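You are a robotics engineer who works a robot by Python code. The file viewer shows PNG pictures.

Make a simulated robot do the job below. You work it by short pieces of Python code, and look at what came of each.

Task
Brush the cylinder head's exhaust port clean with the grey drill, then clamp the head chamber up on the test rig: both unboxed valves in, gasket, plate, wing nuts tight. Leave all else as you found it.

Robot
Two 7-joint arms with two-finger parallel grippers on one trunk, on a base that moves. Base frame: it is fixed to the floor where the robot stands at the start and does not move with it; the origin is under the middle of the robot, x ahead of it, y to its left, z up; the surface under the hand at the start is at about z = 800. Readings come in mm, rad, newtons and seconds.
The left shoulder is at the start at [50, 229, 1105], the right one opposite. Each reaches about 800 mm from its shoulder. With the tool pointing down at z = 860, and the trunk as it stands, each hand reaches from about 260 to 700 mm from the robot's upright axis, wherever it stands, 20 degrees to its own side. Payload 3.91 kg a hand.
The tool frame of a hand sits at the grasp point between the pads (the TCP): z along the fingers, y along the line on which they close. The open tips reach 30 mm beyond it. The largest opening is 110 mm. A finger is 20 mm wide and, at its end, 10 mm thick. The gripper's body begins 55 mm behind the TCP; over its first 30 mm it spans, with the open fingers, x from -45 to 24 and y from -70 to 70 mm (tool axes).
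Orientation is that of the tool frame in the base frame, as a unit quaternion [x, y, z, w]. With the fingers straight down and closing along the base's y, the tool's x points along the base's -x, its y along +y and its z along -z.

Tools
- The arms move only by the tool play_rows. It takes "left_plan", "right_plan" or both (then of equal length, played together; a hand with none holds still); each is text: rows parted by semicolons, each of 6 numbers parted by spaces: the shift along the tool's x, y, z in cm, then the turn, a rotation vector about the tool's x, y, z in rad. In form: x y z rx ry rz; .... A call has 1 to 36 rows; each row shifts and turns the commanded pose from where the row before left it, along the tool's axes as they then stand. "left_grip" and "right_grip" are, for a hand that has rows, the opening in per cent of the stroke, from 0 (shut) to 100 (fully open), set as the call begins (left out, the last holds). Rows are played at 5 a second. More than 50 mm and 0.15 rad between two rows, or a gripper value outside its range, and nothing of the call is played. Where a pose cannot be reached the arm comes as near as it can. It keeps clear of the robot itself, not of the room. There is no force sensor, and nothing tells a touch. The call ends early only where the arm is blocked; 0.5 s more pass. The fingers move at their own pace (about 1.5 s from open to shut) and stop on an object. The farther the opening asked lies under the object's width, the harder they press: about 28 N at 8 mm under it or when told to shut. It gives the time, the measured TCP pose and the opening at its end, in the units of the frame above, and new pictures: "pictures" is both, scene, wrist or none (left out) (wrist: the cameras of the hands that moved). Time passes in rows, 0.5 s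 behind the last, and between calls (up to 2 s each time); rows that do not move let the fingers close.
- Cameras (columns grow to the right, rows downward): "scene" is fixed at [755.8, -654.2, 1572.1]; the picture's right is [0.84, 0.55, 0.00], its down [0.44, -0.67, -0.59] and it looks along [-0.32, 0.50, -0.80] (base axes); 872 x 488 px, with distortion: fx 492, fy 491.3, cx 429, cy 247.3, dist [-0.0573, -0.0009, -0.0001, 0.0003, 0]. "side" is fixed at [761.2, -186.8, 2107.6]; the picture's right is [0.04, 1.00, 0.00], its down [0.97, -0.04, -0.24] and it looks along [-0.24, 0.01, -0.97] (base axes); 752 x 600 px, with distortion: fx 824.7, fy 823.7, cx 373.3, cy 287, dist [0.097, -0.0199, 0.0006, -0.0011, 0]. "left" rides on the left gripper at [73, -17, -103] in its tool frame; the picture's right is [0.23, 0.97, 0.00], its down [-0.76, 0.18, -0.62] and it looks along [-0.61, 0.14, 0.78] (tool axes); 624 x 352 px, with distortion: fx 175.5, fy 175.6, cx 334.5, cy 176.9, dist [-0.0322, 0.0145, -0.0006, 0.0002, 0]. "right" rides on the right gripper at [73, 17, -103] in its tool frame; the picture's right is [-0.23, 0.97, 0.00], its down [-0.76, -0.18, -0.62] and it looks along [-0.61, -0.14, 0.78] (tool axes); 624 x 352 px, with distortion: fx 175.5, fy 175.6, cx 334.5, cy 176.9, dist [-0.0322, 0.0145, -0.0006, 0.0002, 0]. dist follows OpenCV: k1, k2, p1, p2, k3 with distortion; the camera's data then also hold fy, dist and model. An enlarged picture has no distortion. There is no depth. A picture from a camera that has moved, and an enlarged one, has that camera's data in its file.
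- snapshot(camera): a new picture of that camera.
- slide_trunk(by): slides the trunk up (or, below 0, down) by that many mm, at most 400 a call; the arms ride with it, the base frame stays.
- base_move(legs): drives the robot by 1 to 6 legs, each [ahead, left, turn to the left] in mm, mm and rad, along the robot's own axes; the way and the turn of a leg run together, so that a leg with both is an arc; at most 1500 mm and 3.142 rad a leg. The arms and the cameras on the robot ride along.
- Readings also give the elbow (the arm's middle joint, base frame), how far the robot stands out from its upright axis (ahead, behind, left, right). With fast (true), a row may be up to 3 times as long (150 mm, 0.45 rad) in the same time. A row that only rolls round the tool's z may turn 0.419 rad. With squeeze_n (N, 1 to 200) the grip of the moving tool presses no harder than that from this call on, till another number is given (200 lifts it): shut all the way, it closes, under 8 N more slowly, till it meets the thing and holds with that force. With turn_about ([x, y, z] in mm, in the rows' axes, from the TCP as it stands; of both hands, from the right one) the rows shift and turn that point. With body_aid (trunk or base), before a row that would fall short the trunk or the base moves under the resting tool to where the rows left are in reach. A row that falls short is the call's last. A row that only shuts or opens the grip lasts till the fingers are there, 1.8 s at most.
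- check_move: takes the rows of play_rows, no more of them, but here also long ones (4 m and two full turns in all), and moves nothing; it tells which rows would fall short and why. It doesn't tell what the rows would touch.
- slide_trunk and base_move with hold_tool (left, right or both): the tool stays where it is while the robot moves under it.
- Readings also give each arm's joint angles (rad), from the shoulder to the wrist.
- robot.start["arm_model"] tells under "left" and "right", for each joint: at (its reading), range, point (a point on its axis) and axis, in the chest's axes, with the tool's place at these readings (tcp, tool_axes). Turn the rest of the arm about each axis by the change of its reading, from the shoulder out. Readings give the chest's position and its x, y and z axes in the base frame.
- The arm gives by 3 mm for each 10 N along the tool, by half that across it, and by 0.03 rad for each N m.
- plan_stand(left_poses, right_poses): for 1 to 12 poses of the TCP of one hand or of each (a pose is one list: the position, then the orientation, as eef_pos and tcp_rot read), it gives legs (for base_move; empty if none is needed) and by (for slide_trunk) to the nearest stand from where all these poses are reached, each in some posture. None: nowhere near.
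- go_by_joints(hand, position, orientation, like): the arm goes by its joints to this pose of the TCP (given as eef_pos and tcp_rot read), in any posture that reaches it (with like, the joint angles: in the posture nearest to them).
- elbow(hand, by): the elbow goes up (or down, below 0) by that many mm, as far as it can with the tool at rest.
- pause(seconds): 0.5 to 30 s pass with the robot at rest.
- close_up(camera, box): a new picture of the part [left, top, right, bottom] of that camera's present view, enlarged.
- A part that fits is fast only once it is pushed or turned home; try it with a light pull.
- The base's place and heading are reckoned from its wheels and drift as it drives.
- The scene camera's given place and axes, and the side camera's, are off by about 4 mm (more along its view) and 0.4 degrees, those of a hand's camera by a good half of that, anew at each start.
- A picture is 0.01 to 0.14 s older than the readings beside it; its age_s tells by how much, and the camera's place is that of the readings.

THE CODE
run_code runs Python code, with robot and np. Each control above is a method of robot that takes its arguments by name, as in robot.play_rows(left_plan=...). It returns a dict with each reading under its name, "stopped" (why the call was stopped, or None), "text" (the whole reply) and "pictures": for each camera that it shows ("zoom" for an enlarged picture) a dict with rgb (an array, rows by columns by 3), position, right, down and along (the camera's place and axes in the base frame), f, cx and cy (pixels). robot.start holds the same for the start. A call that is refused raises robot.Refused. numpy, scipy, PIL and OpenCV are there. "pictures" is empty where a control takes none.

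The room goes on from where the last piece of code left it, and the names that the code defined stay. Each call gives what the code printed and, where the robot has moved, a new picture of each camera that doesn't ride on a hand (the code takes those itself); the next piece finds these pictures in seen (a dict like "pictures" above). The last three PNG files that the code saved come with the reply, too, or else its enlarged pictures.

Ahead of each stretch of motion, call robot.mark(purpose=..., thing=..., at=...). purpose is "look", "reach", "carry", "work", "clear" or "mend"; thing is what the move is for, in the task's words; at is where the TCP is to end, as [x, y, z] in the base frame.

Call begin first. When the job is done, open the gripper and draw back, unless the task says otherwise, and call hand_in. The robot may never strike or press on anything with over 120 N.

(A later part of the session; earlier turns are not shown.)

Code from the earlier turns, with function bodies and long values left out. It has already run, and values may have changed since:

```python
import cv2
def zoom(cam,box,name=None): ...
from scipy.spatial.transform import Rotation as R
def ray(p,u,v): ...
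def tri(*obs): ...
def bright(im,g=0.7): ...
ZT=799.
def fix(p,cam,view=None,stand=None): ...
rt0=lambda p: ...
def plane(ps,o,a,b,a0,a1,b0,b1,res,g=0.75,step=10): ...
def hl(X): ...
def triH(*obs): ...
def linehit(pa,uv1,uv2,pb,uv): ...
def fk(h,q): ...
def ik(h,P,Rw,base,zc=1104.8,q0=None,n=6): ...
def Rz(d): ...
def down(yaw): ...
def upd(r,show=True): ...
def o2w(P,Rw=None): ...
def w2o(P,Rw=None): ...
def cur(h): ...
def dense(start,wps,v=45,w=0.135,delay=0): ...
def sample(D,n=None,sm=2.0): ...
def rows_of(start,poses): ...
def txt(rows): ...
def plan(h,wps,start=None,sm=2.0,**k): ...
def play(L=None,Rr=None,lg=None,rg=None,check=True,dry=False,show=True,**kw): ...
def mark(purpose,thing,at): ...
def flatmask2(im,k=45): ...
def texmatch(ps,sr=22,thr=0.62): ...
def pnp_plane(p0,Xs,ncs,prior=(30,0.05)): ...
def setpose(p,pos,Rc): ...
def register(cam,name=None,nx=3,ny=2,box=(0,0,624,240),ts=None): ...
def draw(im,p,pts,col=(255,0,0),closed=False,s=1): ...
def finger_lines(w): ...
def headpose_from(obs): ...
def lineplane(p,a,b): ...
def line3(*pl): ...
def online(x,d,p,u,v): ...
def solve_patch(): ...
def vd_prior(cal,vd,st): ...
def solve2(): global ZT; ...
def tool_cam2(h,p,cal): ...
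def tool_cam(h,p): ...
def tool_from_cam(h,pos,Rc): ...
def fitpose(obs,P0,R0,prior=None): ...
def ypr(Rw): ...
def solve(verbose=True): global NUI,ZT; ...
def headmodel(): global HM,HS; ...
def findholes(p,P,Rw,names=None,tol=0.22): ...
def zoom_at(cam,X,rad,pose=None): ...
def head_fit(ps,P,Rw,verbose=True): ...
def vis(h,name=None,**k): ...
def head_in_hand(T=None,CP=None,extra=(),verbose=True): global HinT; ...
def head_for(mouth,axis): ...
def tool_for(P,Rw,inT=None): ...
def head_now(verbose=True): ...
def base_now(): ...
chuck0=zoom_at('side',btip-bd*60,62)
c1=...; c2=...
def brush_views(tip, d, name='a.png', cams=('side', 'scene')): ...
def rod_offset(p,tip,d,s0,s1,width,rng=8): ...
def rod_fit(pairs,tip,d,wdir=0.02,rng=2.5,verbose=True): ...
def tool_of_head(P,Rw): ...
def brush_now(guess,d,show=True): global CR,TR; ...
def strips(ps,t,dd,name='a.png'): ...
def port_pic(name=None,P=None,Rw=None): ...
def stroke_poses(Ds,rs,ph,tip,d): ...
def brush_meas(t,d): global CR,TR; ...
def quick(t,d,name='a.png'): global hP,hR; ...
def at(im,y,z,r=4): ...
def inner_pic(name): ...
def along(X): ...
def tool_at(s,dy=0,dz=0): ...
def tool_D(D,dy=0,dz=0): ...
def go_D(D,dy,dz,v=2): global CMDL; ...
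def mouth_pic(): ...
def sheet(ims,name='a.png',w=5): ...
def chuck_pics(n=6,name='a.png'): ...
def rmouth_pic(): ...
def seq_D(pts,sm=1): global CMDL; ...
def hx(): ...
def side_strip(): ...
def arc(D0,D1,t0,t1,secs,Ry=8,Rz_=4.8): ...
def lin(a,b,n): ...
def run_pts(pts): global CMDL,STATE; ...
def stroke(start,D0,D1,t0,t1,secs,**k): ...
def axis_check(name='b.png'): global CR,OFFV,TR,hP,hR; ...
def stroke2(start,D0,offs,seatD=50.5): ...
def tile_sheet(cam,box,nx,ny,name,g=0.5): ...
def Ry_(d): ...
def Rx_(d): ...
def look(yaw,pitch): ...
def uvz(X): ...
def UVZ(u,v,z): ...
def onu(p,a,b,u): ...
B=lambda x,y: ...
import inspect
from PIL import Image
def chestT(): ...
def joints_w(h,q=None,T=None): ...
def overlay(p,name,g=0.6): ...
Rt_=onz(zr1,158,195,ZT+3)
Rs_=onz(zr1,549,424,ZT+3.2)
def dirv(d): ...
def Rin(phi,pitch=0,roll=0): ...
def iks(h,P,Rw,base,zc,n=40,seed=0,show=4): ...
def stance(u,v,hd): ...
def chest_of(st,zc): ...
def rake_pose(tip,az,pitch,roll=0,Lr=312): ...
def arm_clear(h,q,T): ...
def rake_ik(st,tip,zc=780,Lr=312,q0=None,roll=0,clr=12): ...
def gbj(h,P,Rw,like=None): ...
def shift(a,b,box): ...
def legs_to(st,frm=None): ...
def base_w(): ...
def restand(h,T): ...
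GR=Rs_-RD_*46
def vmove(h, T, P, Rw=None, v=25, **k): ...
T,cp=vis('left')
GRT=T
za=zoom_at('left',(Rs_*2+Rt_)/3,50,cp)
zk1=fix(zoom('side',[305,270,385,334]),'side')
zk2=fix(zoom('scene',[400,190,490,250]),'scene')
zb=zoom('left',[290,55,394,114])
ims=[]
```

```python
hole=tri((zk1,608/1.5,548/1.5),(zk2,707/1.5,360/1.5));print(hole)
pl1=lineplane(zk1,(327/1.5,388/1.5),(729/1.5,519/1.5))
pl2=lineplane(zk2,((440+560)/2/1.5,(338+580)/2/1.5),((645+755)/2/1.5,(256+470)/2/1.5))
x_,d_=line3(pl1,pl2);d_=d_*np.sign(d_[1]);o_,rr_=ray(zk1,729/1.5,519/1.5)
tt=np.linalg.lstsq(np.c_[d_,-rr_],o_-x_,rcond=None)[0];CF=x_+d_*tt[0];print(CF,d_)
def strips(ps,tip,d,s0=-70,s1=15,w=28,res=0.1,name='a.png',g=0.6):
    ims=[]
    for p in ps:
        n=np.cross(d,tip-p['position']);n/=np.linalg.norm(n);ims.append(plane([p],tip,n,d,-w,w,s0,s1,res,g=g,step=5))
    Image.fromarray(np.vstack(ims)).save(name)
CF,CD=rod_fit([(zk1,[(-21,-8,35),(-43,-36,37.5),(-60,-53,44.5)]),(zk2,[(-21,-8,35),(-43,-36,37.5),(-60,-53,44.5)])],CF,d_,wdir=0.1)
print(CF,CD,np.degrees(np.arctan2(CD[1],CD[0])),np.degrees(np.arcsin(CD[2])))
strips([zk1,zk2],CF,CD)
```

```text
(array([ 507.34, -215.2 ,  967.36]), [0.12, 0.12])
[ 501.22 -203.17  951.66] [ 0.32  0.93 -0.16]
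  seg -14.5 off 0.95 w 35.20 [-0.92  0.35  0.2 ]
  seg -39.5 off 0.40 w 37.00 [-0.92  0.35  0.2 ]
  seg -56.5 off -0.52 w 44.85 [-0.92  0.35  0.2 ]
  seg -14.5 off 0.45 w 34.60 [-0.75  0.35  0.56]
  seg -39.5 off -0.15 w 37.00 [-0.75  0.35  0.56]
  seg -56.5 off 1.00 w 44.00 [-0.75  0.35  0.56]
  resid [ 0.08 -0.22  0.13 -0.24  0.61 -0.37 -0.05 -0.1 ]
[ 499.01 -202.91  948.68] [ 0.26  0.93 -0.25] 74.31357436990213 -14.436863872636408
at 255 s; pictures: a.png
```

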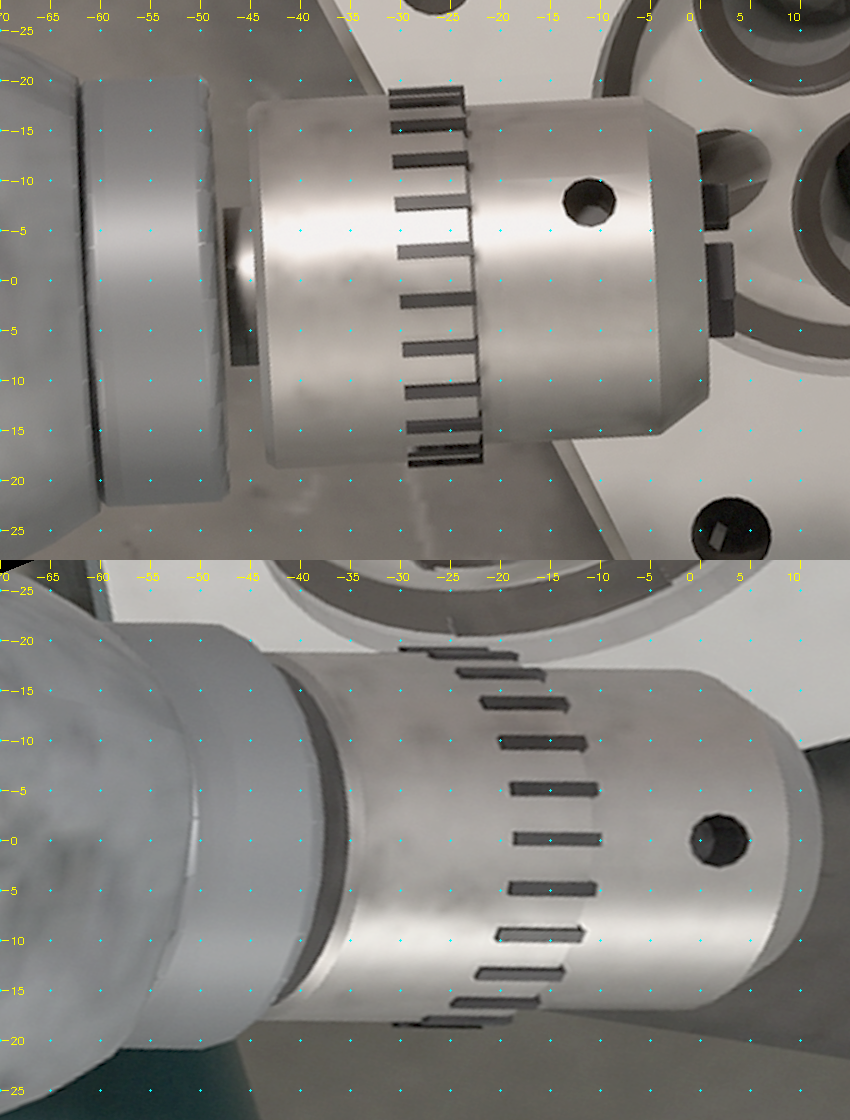

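```python
CF=np.array([501.22,-203.17,951.66]);CD=d_
SEG1=[(-21,-8,33.7),(-42,-33,36.6),(-59,-52,42.6)];SEG2=[(-14,-2,33.7),(-41,-32,36.6),(-58,-50,42.6)]
for it in range(2): CF,CD=rod_fit([(zk1,SEG1),(zk2,SEG2)],CF,CD,wdir=0.2,rng=1.2,verbose=it==1)
print(CF,CD,np.degrees(np.arctan2(CD[1],CD[0])),np.degrees(np.arcsin(CD[2])))
PRn,RRn=cur('right');print('in right tool',RRn.T@(CF-PRn),RRn.T@CD*100)
strips([zk1,zk2],CF,CD)
# reamer in the left hand
T,cp=vis('left')
zl=setpose(zb,*cp);zs_=fix(zoom('scene',[545,260,625,310]),'scene');zd_=fix(zoom('side',[390,435,450,483]),'side')
E0=GRT[1].T@(np.r_[Rs_[:2],ZT+3.5]-GRT[0]);E1_=GRT[1].T@(np.r_[Rt_[:2],ZT+2.5]-GRT[0]);print(E0,E1_)
tip=T[0]+T[1]@E0;dd=T[1]@(E0-E1_);dd/=np.linalg.norm(dd)
zl2=zoom_at('left',tip-dd*18,24,cp)
strips([zl2,zs_,zd_],tip,dd,-120,10,10,0.1,'b.png')
```

```text
seg -14.5 off 0.00 w 33.50 [-0.91  0.36  0.2 ]
  seg -37.5 off 0.05 w 36.70 [-0.91  0.36  0.2 ]
  seg -55.5 off -0.05 w 42.50 [-0.91  0.36  0.2 ]
  seg -8.0 off 0.00 w 33.50 [-0.75  0.35  0.56]
  seg -36.5 off -0.02 w 36.45 [-0.75  0.35  0.56]
  seg -54.0 off 0.03 w 42.25 [-0.75  0.35  0.56]
  resid [ 0.02 -0.05  0.03 -0.01  0.03 -0.02 -0.   -0.  ]
[ 501.38 -203.18  951.9 ] [ 0.34  0.93 -0.13] 69.92442859033825 -7.475790760259669
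in right tool [ -3.46  12.59 224.81] [-2.71  6.48 99.75]
left inliers 15 of 20 med 0.22 dpos [0.65 2.67 0.18] drot mrad [-3.85 -2.13  1.97]
 tool by vision [737.17 -81.63 860.43] reading [736.75 -82.51 860.  ] z [  -0.23   -0.56 -100.  ]
[45.83  0.75 28.27] [-68.     0.62  29.44]
at 255 s; pictures: a.png, b.png
```

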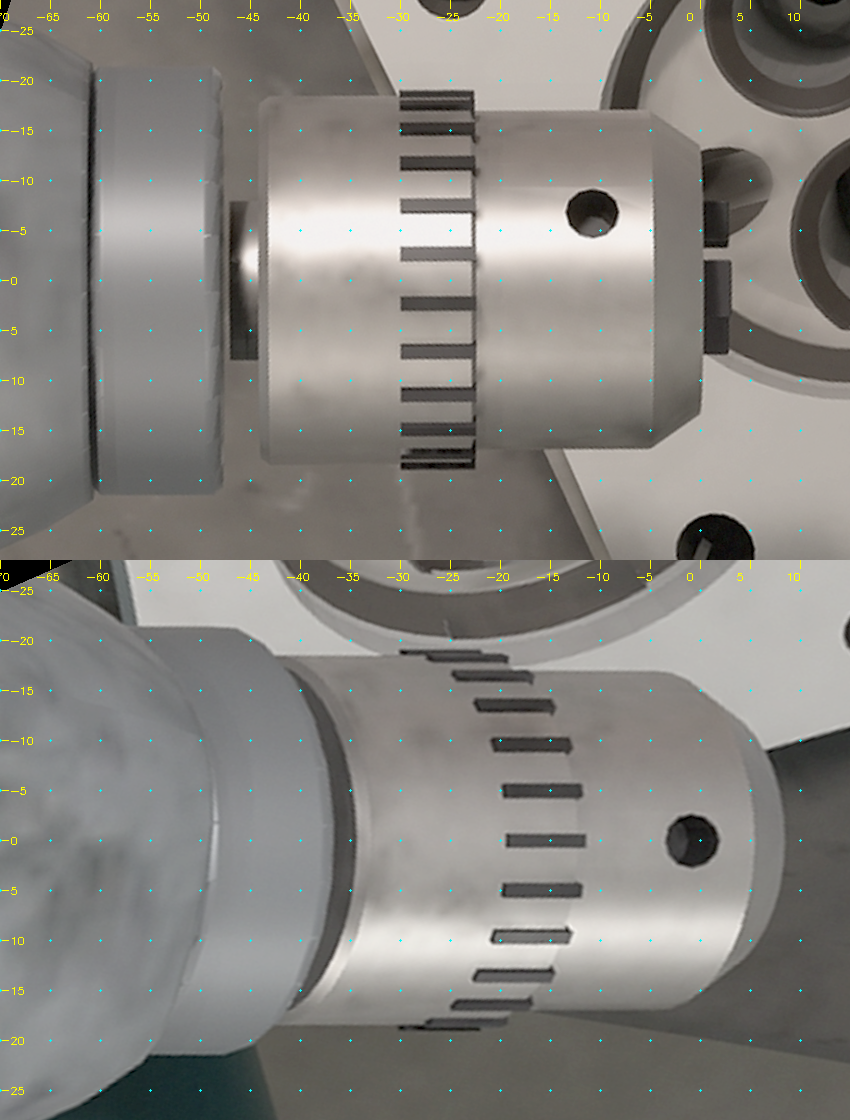

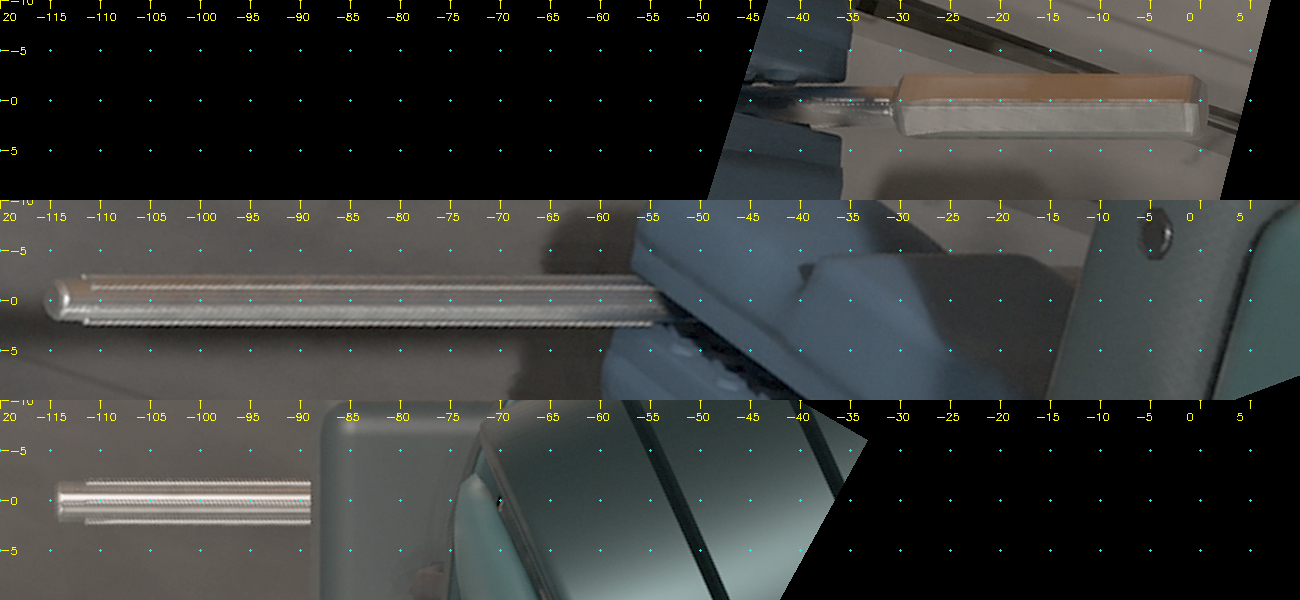

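```python
E0=np.array([45.8,0.25,28.3]);ED=np.array([1,0,-0.01]);ED/=np.linalg.norm(ED)
def rot_between(a,b):
    v=np.cross(a,b);s=np.linalg.norm(v);return R.from_rotvec(v/s*np.arctan2(s,a@b)).as_matrix() if s>1e-9 else np.eye(3)
CFn=np.array([560,-200,950.]);CDn=dirv(55)
Rd=Rz(55-69.92)@rot_between(CD,dirv(69.92))
PRn,RRn=cur('right');RRt=Rd@RRn;PRt=CFn+Rd@(PRn-CF)
RLt=down(55);RLt=rot_between(RLt@ED,-CDn)@RLt
def left_for(gap,CF_=None,CD_=None): return (CFn if CF_ is None else CF_)+(CDn if CD_ is None else CD_)*gap-RLt@E0
PLn,RLn=cur('left')
mark('mend','reamer, into the chuck',left_for(-18))
L=plan('left',[(PLn+[-15,0,70],down(-110)),(np.array([670,-70,1000.]),down(-35)),(left_for(55)+[0,0,5],RLt),(left_for(15),None,20)])
Rr_=plan('right',[(PRt,RRt,15)],w=0.05)
print(len(L),len(Rr_));r=play(L,Rr_)
T,cp=vis('left')
```

```text
27 8
t 260.5 stopped: None
  left [ 592.64 -152.04  978.1 ] yaw 54.9 z [  0.89   0.46 -99.99] w 3.8 q [ 1.78  0.44 -1.64  1.61  1.75 -1.58  2.45]
  right [ 429.08 -381.54  951.6 ] yaw 38.2 z [60.42 79.47  5.82] w 63.2 q [ 0.55  1.41 -1.04  2.05  0.2   0.69 -0.44]
left inliers 30 of 36 med 0.20 dpos [ 0.04  0.02 -0.22] drot mrad [ 0.99 -0.59  1.66]
 tool by vision [ 593.57 -152.35  977.8 ] reading [ 592.64 -152.04  978.1 ] z [  0.95   0.93 -99.99]
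at 261 s; pictures: scene, side, 700_zoom.png, 701_zoom.png, 702_zoom.png
```

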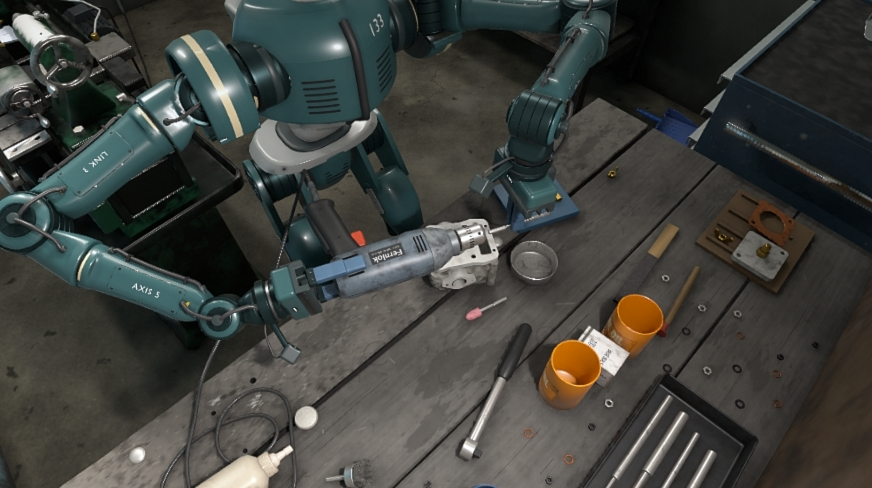

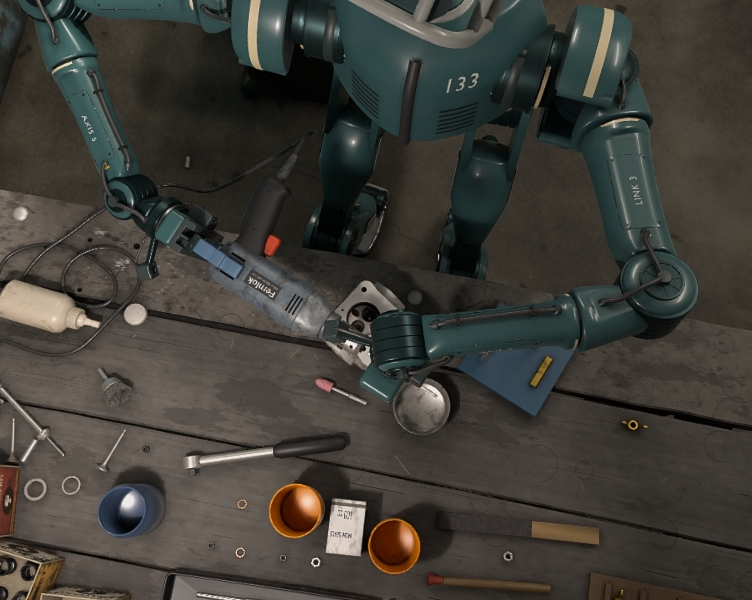

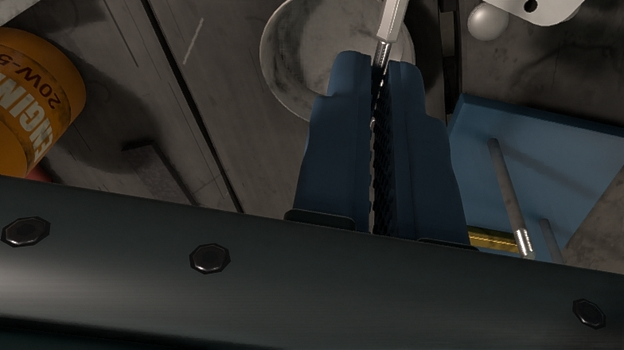

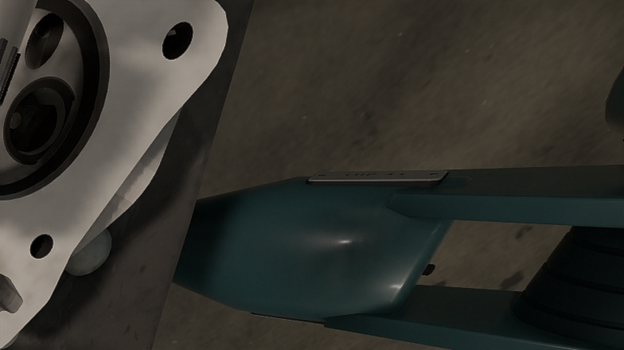

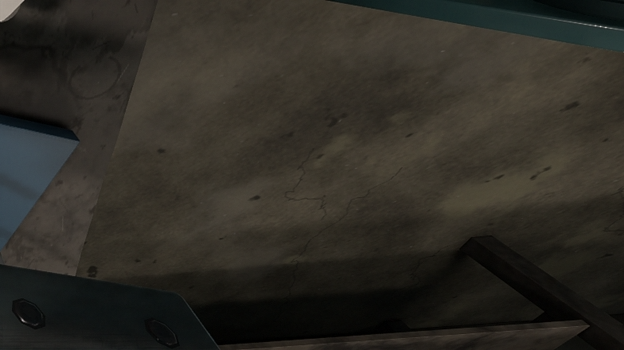

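```python
def align_pics(CF_,T,cp):
    a=zoom_at('left',CF_+CDn*5,30,cp);b=zoom_at('scene',CF_,75);c=zoom_at('side',CF_-CDn*50,75)
    return a,b,c
PRn,RRn=cur('right')
CFt=np.array([-3.46,12.59,224.81]);CDt=np.array([-2.71,6.48,99.75])/100
CF=PRn+RRn@CFt;CD=RRn@CDt;print(CF,CD)
a,b,c=align_pics(CF,T,cp)
strips([a,b],CF,CD,-60,55,24,0.1,'a.png');strips([c],CF,CD,-120,0,40,0.15,'b.png')
```

```text
[ 560.43 -198.63  953.17] [0.57 0.82 0.  ]
at 261 s; pictures: a.png, b.png
```

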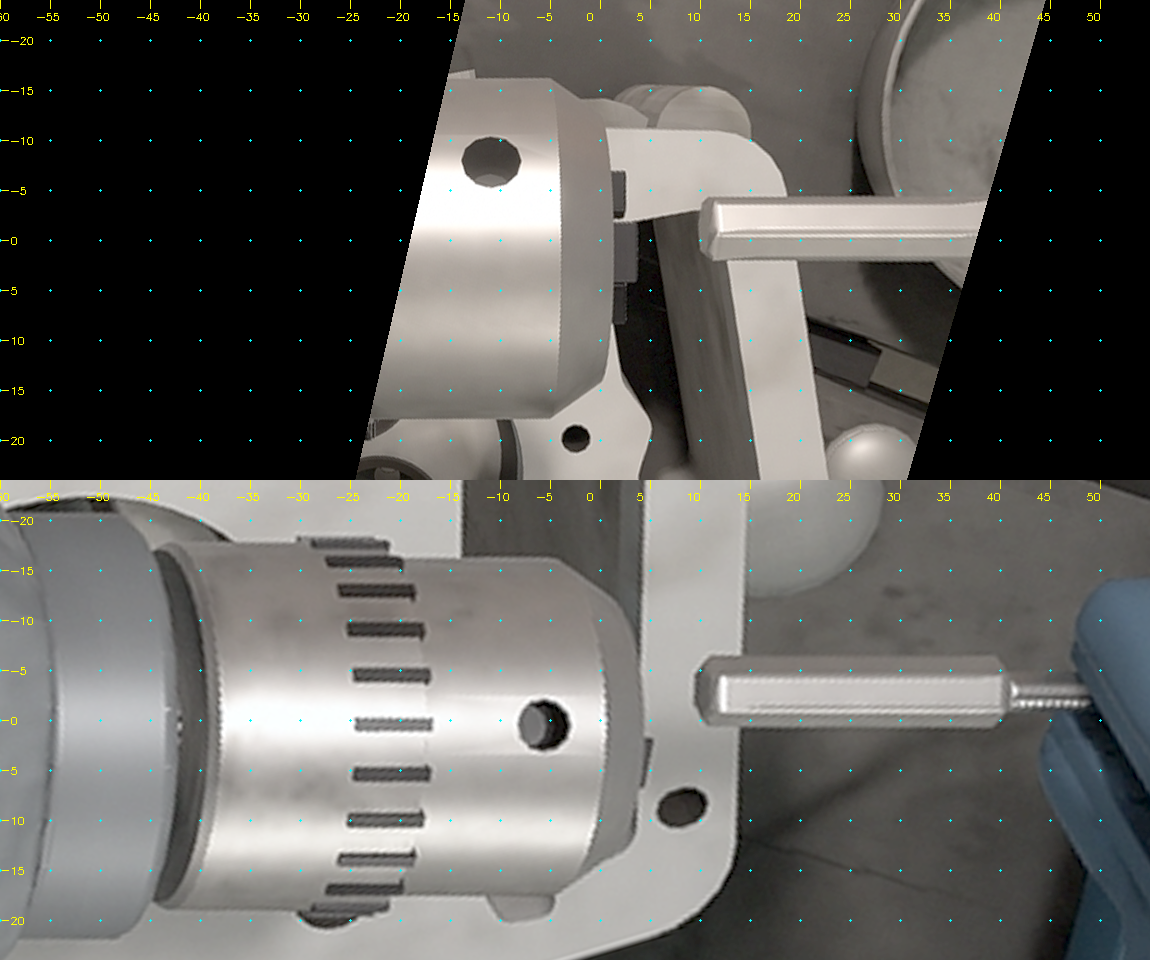

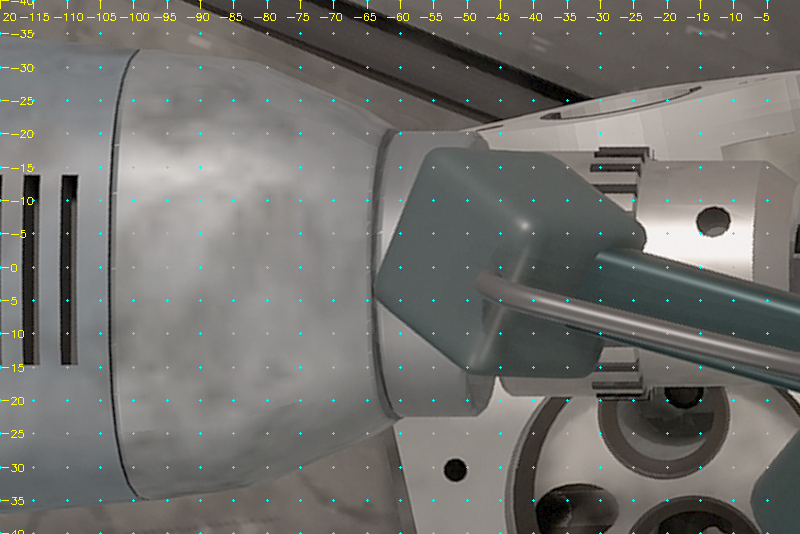

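```python
def nvec(p,X,d):
    n=np.cross(d,X-p['position']);return n/np.linalg.norm(n)
def solve_off(ps,offs,X,d):
    return np.linalg.solve(np.array([nvec(p,X,d) for p in ps]+[d]),np.r_[offs,0])
dd=solve_off([a,b],[1.95,3.5],CF,CD);print(dd)
def nudge(h,d,n=1,**k):
    Rw=cur(h)[1];rows=[np.r_[Rw.T@np.array(d,float)/10/n,0,0,0]]*n
    return play(rows if h=='left' else None,rows if h=='right' else None,check=False,**k)
r=nudge('left',dd-CD*5.5,2)
T,cp=vis('left');a,b,c=align_pics(CF,T,cp)
for p in(a,b): print(rod_offset(p,CF,CD,-14,-6,33.8,2)[:2],rod_offset(p,CF,CD,10,30,6.8,4)[:2])
strips([a,b],CF,CD,-45,45,20,0.08,'a.png')
```

```text
[-1.18  0.82  4.1 ]
t 261.4 stopped: None
  left [ 588.07 -155.58  981.5 ] yaw 55.0 z [  0.79   0.64 -99.99] w 3.8 q [ 1.78  0.43 -1.64  1.62  1.76 -1.59  2.46]
  right [ 429.08 -381.64  951.6 ] yaw 38.2 z [60.42 79.47  5.82] w 63.2 q [ 0.55  1.41 -1.04  2.05  0.2   0.69 -0.44]
left inliers 31 of 35 med 0.19 dpos [1.17 0.65 0.39] drot mrad [-0.28 -0.44  1.25]
 tool by vision [ 589.87 -156.15  981.35] reading [ 588.07 -155.58  981.5 ] z [  0.95   0.85 -99.99]
(0.7750000000000021, np.float64(33.849999999999966)) (-0.15000000000000036, np.float64(6.3))
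(0.5500000000000043, np.float64(33.59999999999998)) (-0.125, np.float64(6.849999999999998))
at 261 s; pictures: scene, side, a.png
```

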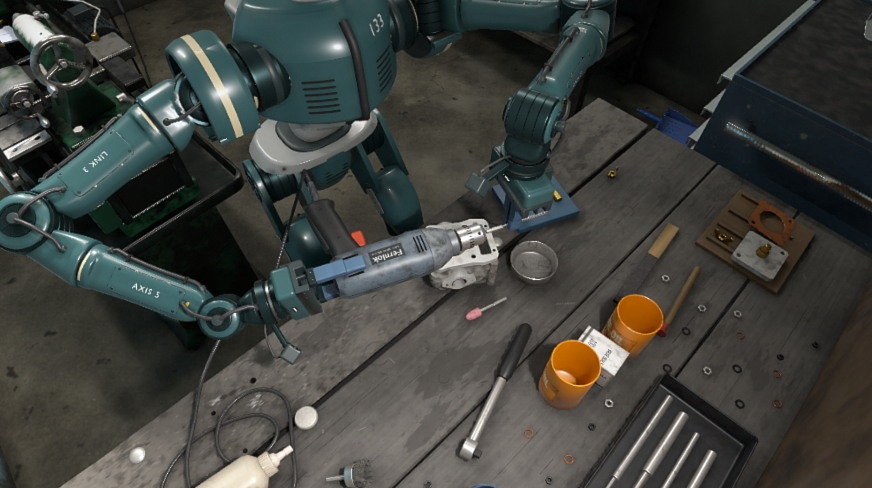

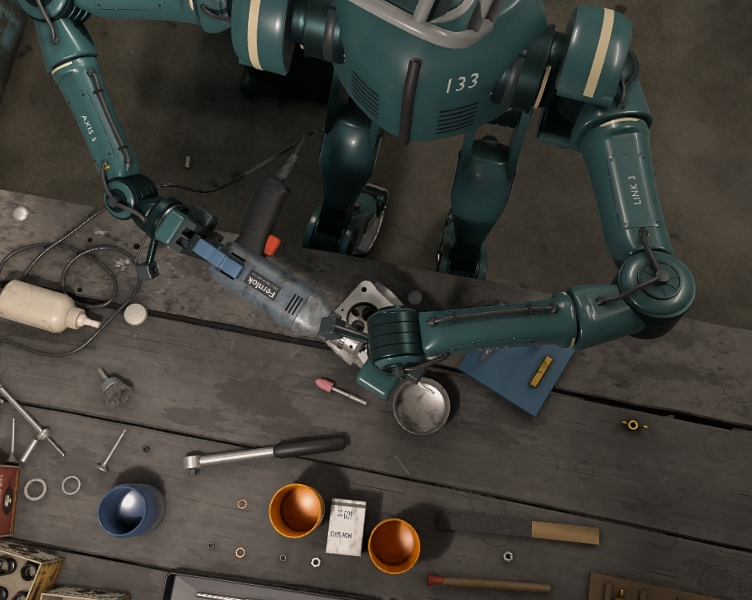

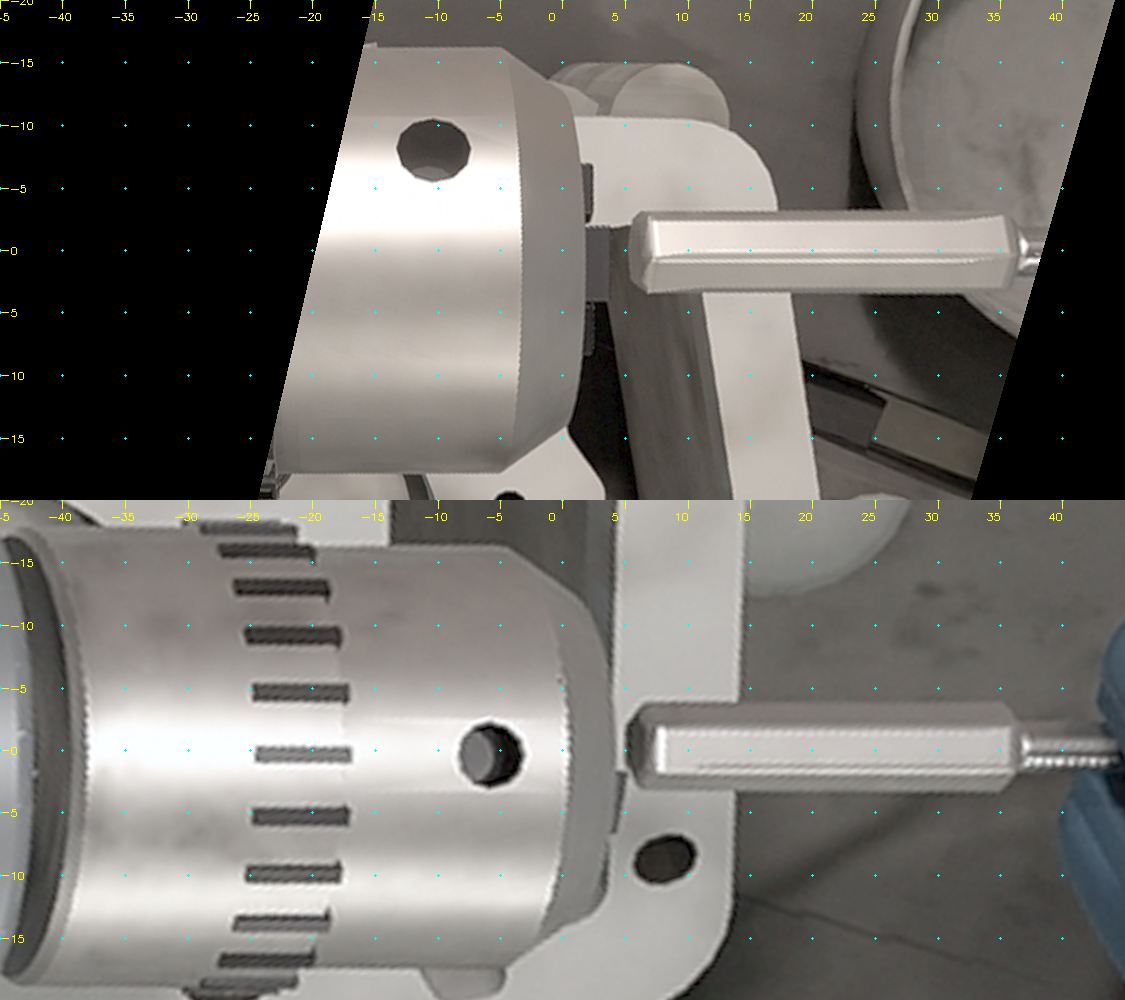

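```python
dd=solve_off([a,b],[0.72,0.7],CF,CD);print(dd)
Rw=cur('left')[1];rw=lambda d:np.r_[Rw.T@np.array(d,float)/10,0,0,0]
r=play([rw(dd-CD*1.5),rw(-CD*1.0),rw(-CD*2),rw(-CD*3),rw(-CD*3.5)],check=False)
T,cp=vis('left');a,b,c=align_pics(CF,T,cp)
for p in(a,b): print(rod_offset(p,CF,CD,-14,-6,33.8,2)[:2],rod_offset(p,CF,CD,8,20,6.8,4)[:2])
strips([a,b],CF,CD,-45,45,20,0.08,'a.png')
```

```text
[-0.57  0.4   0.22]
t 262.7 stopped: None
  left [ 582.84 -164.62  982.9 ] yaw 55.0 z [  0.79   0.64 -99.99] w 3.8 q [ 1.79  0.4  -1.63  1.61  1.76 -1.59  2.48]
  right [ 428.98 -381.64  951.6 ] yaw 38.2 z [60.42 79.47  5.82] w 63.2 q [ 0.55  1.41 -1.04  2.05  0.2   0.69 -0.44]
left inliers 27 of 36 med 0.18 dpos [ 0.41 -0.92 -0.12] drot mrad [2.32 0.08 1.08]
 tool by vision [ 582.76 -164.7   982.49] reading [ 582.84 -164.62  982.9 ] z [  0.95   0.92 -99.99]
(0.6250000000000036, np.float64(33.849999999999966)) (0.9000000000000004, np.float64(6.3999999999999995))
(0.6000000000000014, np.float64(33.59999999999998)) (3.5500000000000007, np.float64(7.199999999999997))
at 263 s; pictures: scene, side, a.png
```

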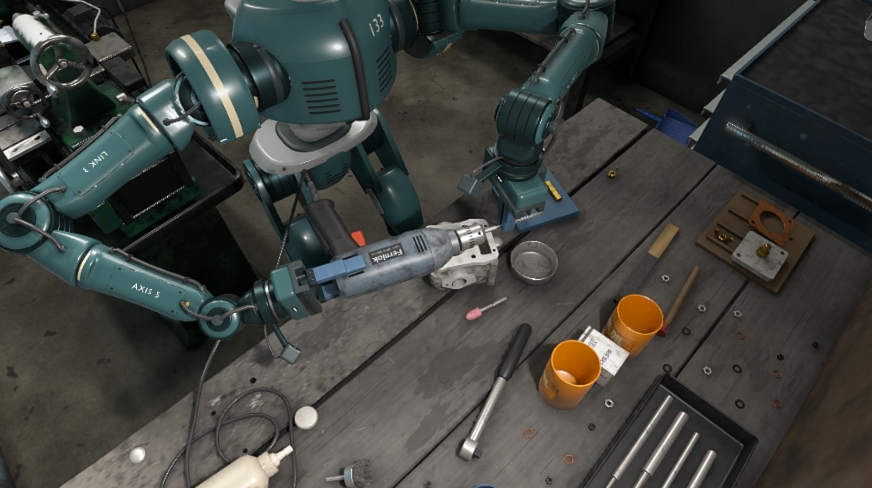

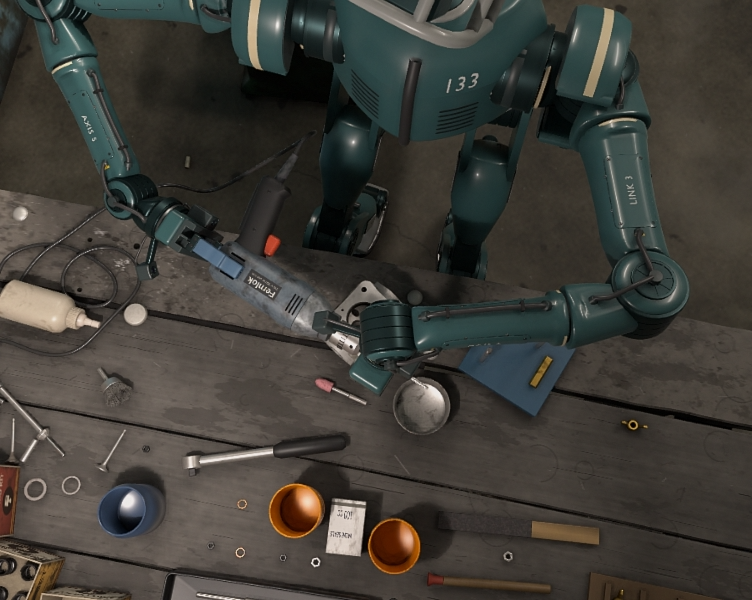

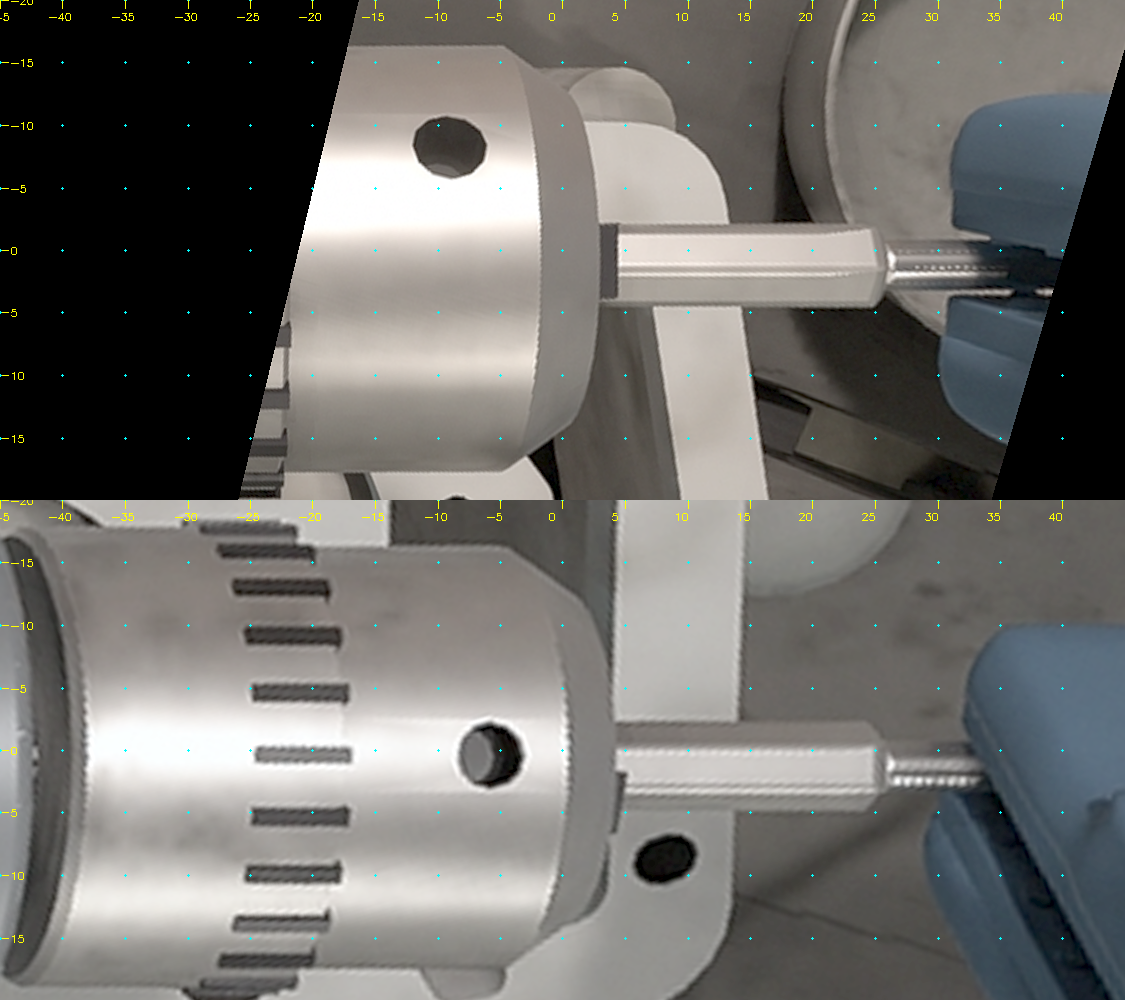

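```python
dd=solve_off([a,b],[-0.5,-0.55],CF,CD);print(dd)
r=play([rw(dd-CD*3),rw(-CD*4),rw(-CD*4),rw(-CD*3),rw(-CD*1.5)],check=False)
T,cp=vis('left');a,b,c=align_pics(CF,T,cp)
for p in(a,b): print(rod_offset(p,CF,CD,-14,-6,33.8,2)[:2])
strips([a,b],CF,CD,-45,45,20,0.08,'a.png')
```

```text
[ 0.39 -0.27 -0.28]
t 264.2 stopped: None
  left [ 575.43 -174.49  981.  ] yaw 55.0 z [  1.23   1.1  -99.99] w 3.8 q [ 1.78  0.37 -1.63  1.61  1.76 -1.59  2.51]
  right [ 426.21 -384.56  950.  ] yaw 38.8 z [60.4  79.51  5.55] w 63.2 q [ 0.55  1.41 -1.04  2.05  0.2   0.7  -0.43]
left inliers 28 of 36 med 0.14 dpos [1.79 0.08 0.11] drot mrad [-0.17  0.87  0.91]
 tool by vision [ 575.41 -175.07  981.02] reading [ 575.43 -174.49  981.  ] z [  1.32   1.32 -99.98]
(1.1250000000000036, np.float64(33.54999999999998))
(-0.14999999999999858, np.float64(33.3))
at 264 s; pictures: scene, side, a.png
```

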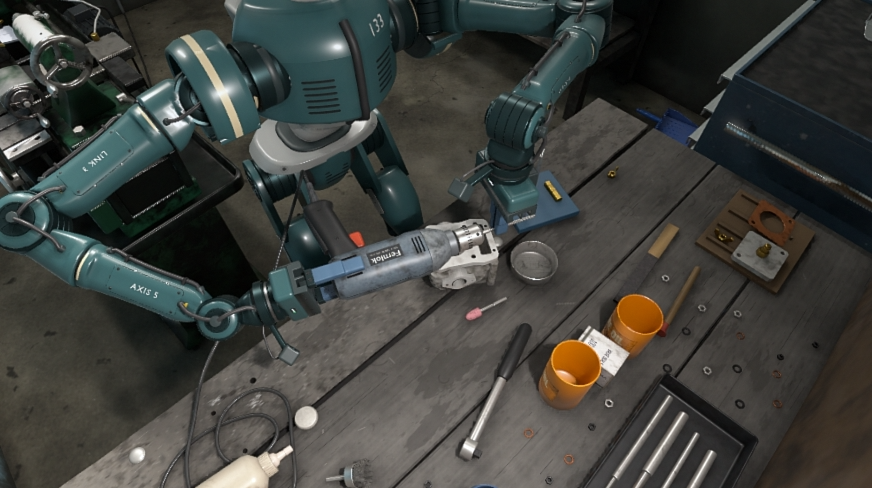

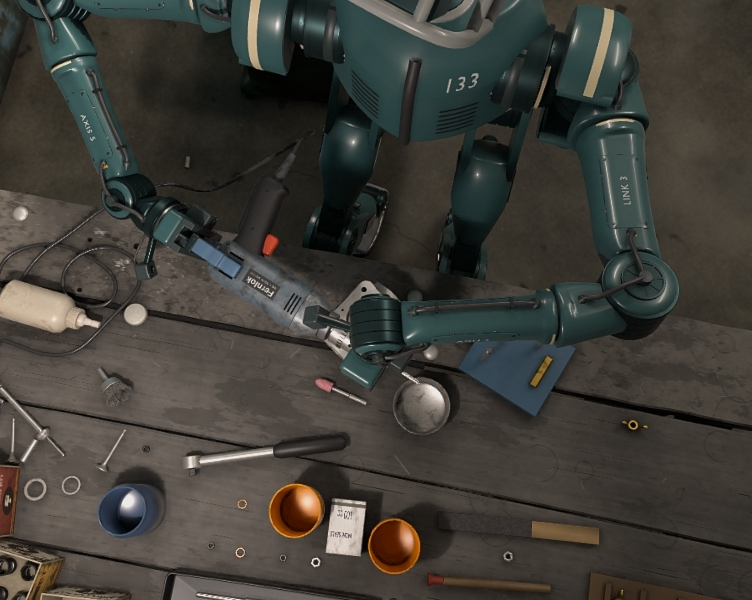

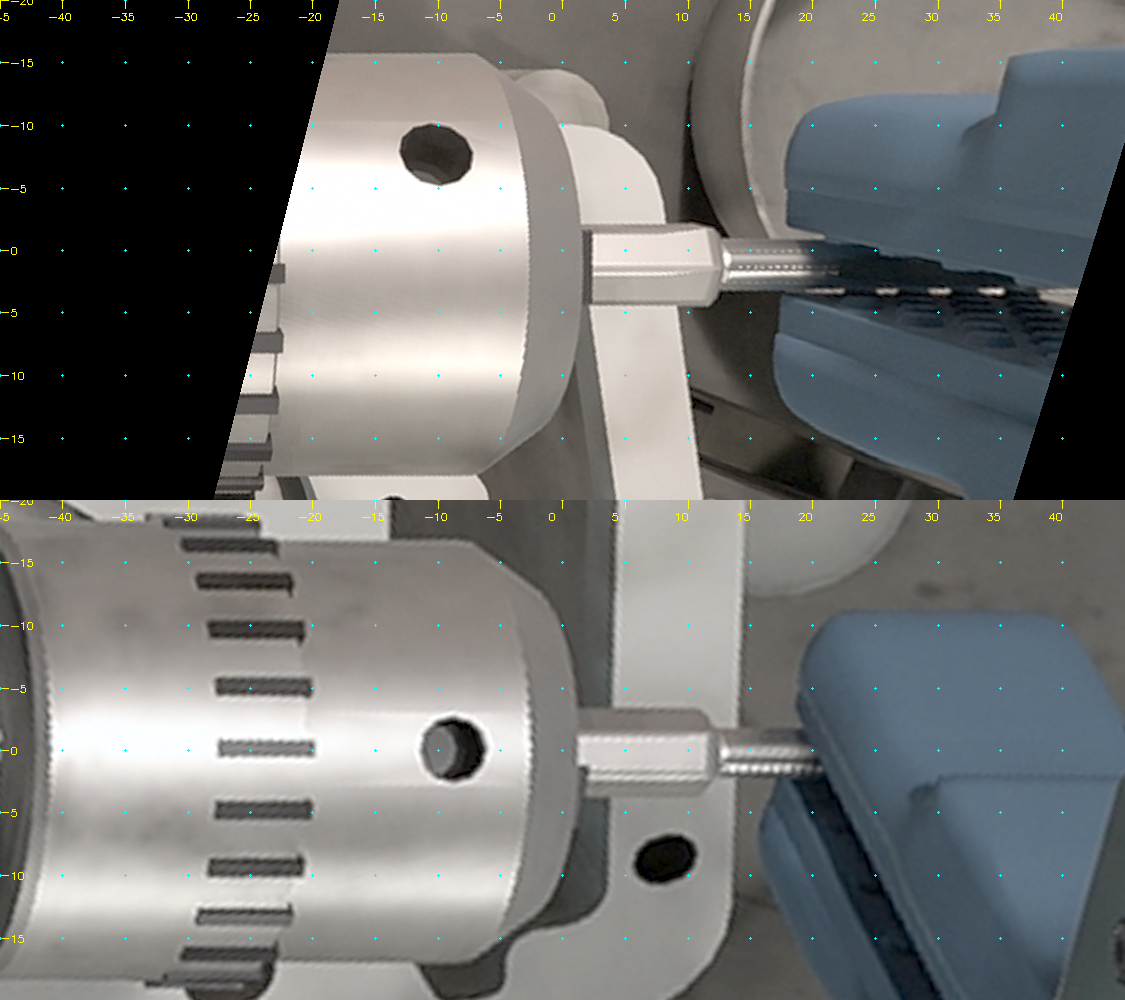

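```python
a0_,b0_=a,b
r=play([rw(CD*3),rw(CD*3),rw(CD*2)],check=False)
T,cp=vis('left');a,b,c=align_pics(CF,T,cp)
strips([b0_,b],CF,CD,-45,45,20,0.08,'a.png')
```

```text
t 265.5 stopped: None
  left [ 577.3  -170.97  982.2 ] yaw 54.7 z [   0.8     0.19 -100.  ] w 3.8 q [ 1.79  0.38 -1.64  1.61  1.77 -1.58  2.5 ]
  right [ 428.77 -380.34  952.5 ] yaw 39.0 z [60.51 79.43  5.49] w 63.2 q [ 0.55  1.4  -1.04  2.05  0.19  0.69 -0.43]
left inliers 28 of 34 med 0.18 dpos [ 0.56  0.89 -0.69] drot mrad [0.93 0.6  0.66]
 tool by vision [ 577.82 -172.27  981.58] reading [ 577.3  -170.97  982.2 ] z [   0.64    0.56 -100.  ]
at 265 s; pictures: scene, side, a.png
```

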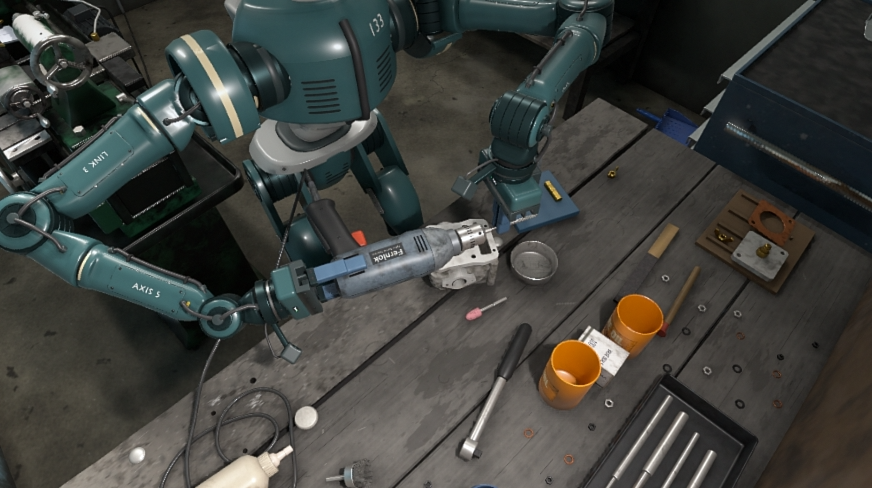

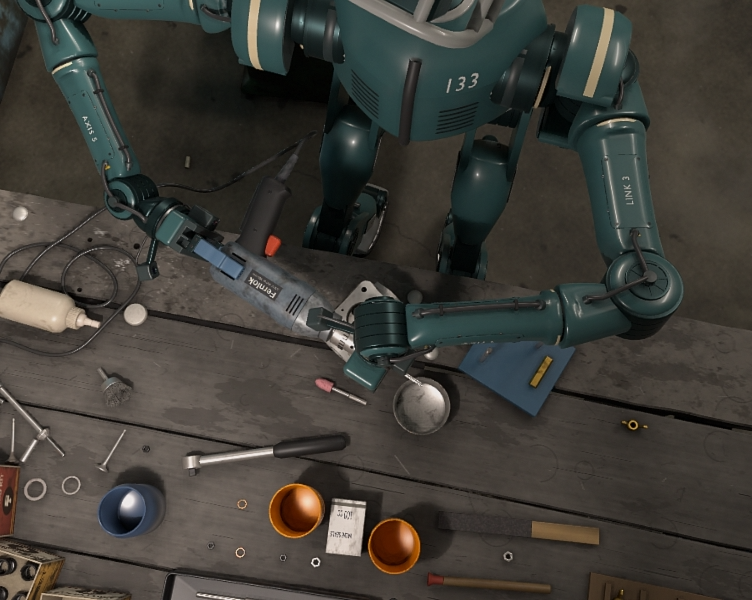

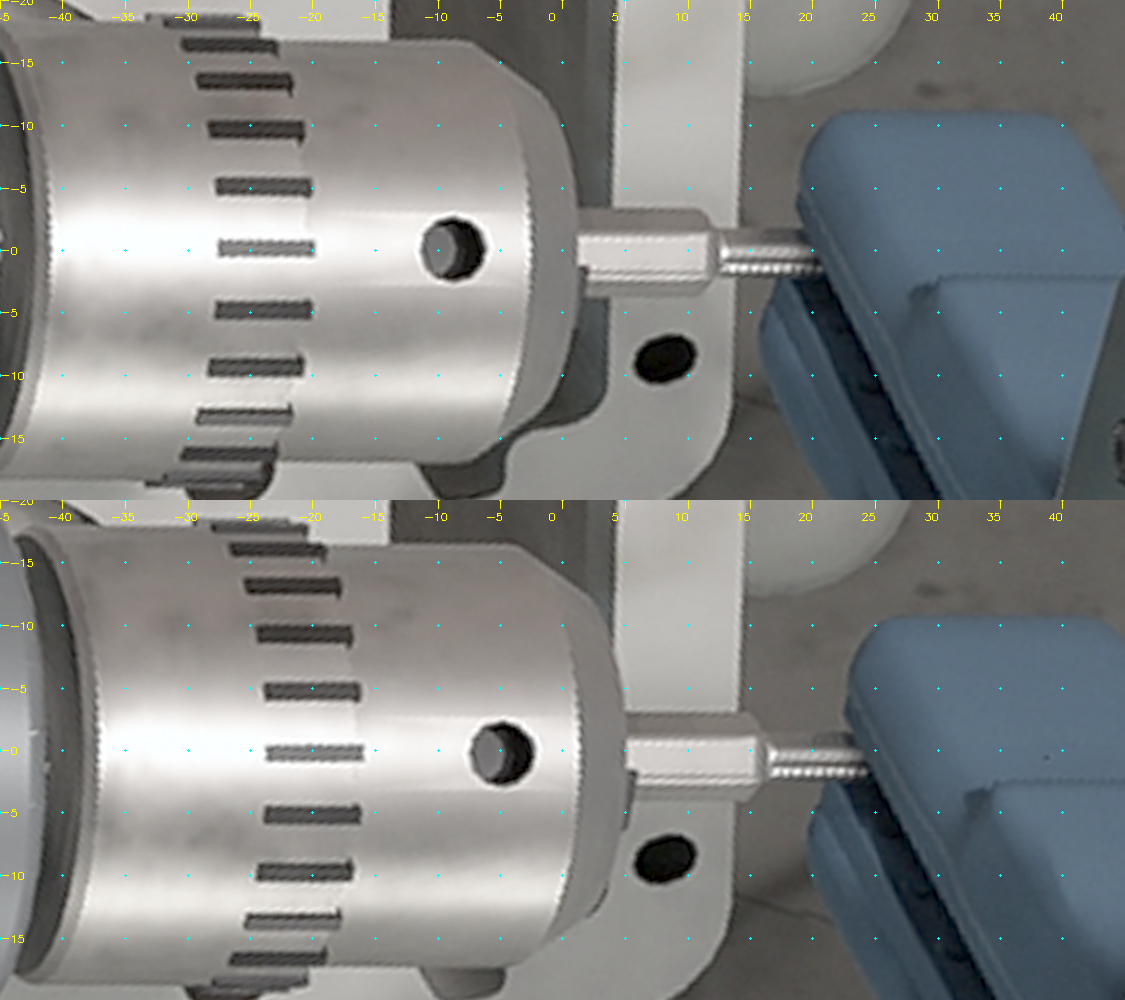

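```python
r=play([rw(-CD*5),rw(-CD*4),rw(-CD*3),rw(-CD*1.5)],check=False)
b1_=zoom_at('scene',CF,75)
strips([b0_,b1_],CF,CD,-45,45,20,0.08,'a.png')
```

```text
t 266.4 stopped: None
  left [ 573.06 -178.51  981.6 ] yaw 55.0 z [  1.57   2.18 -99.96] w 3.3 q [ 1.79  0.35 -1.65  1.6   1.76 -1.58  2.52]
  right [ 426.22 -386.16  949.8 ] yaw 38.4 z [60.66 79.3   5.65] w 63.2 q [ 0.54  1.41 -1.04  2.04  0.2   0.71 -0.44]
at 266 s; pictures: scene, side, a.png
```

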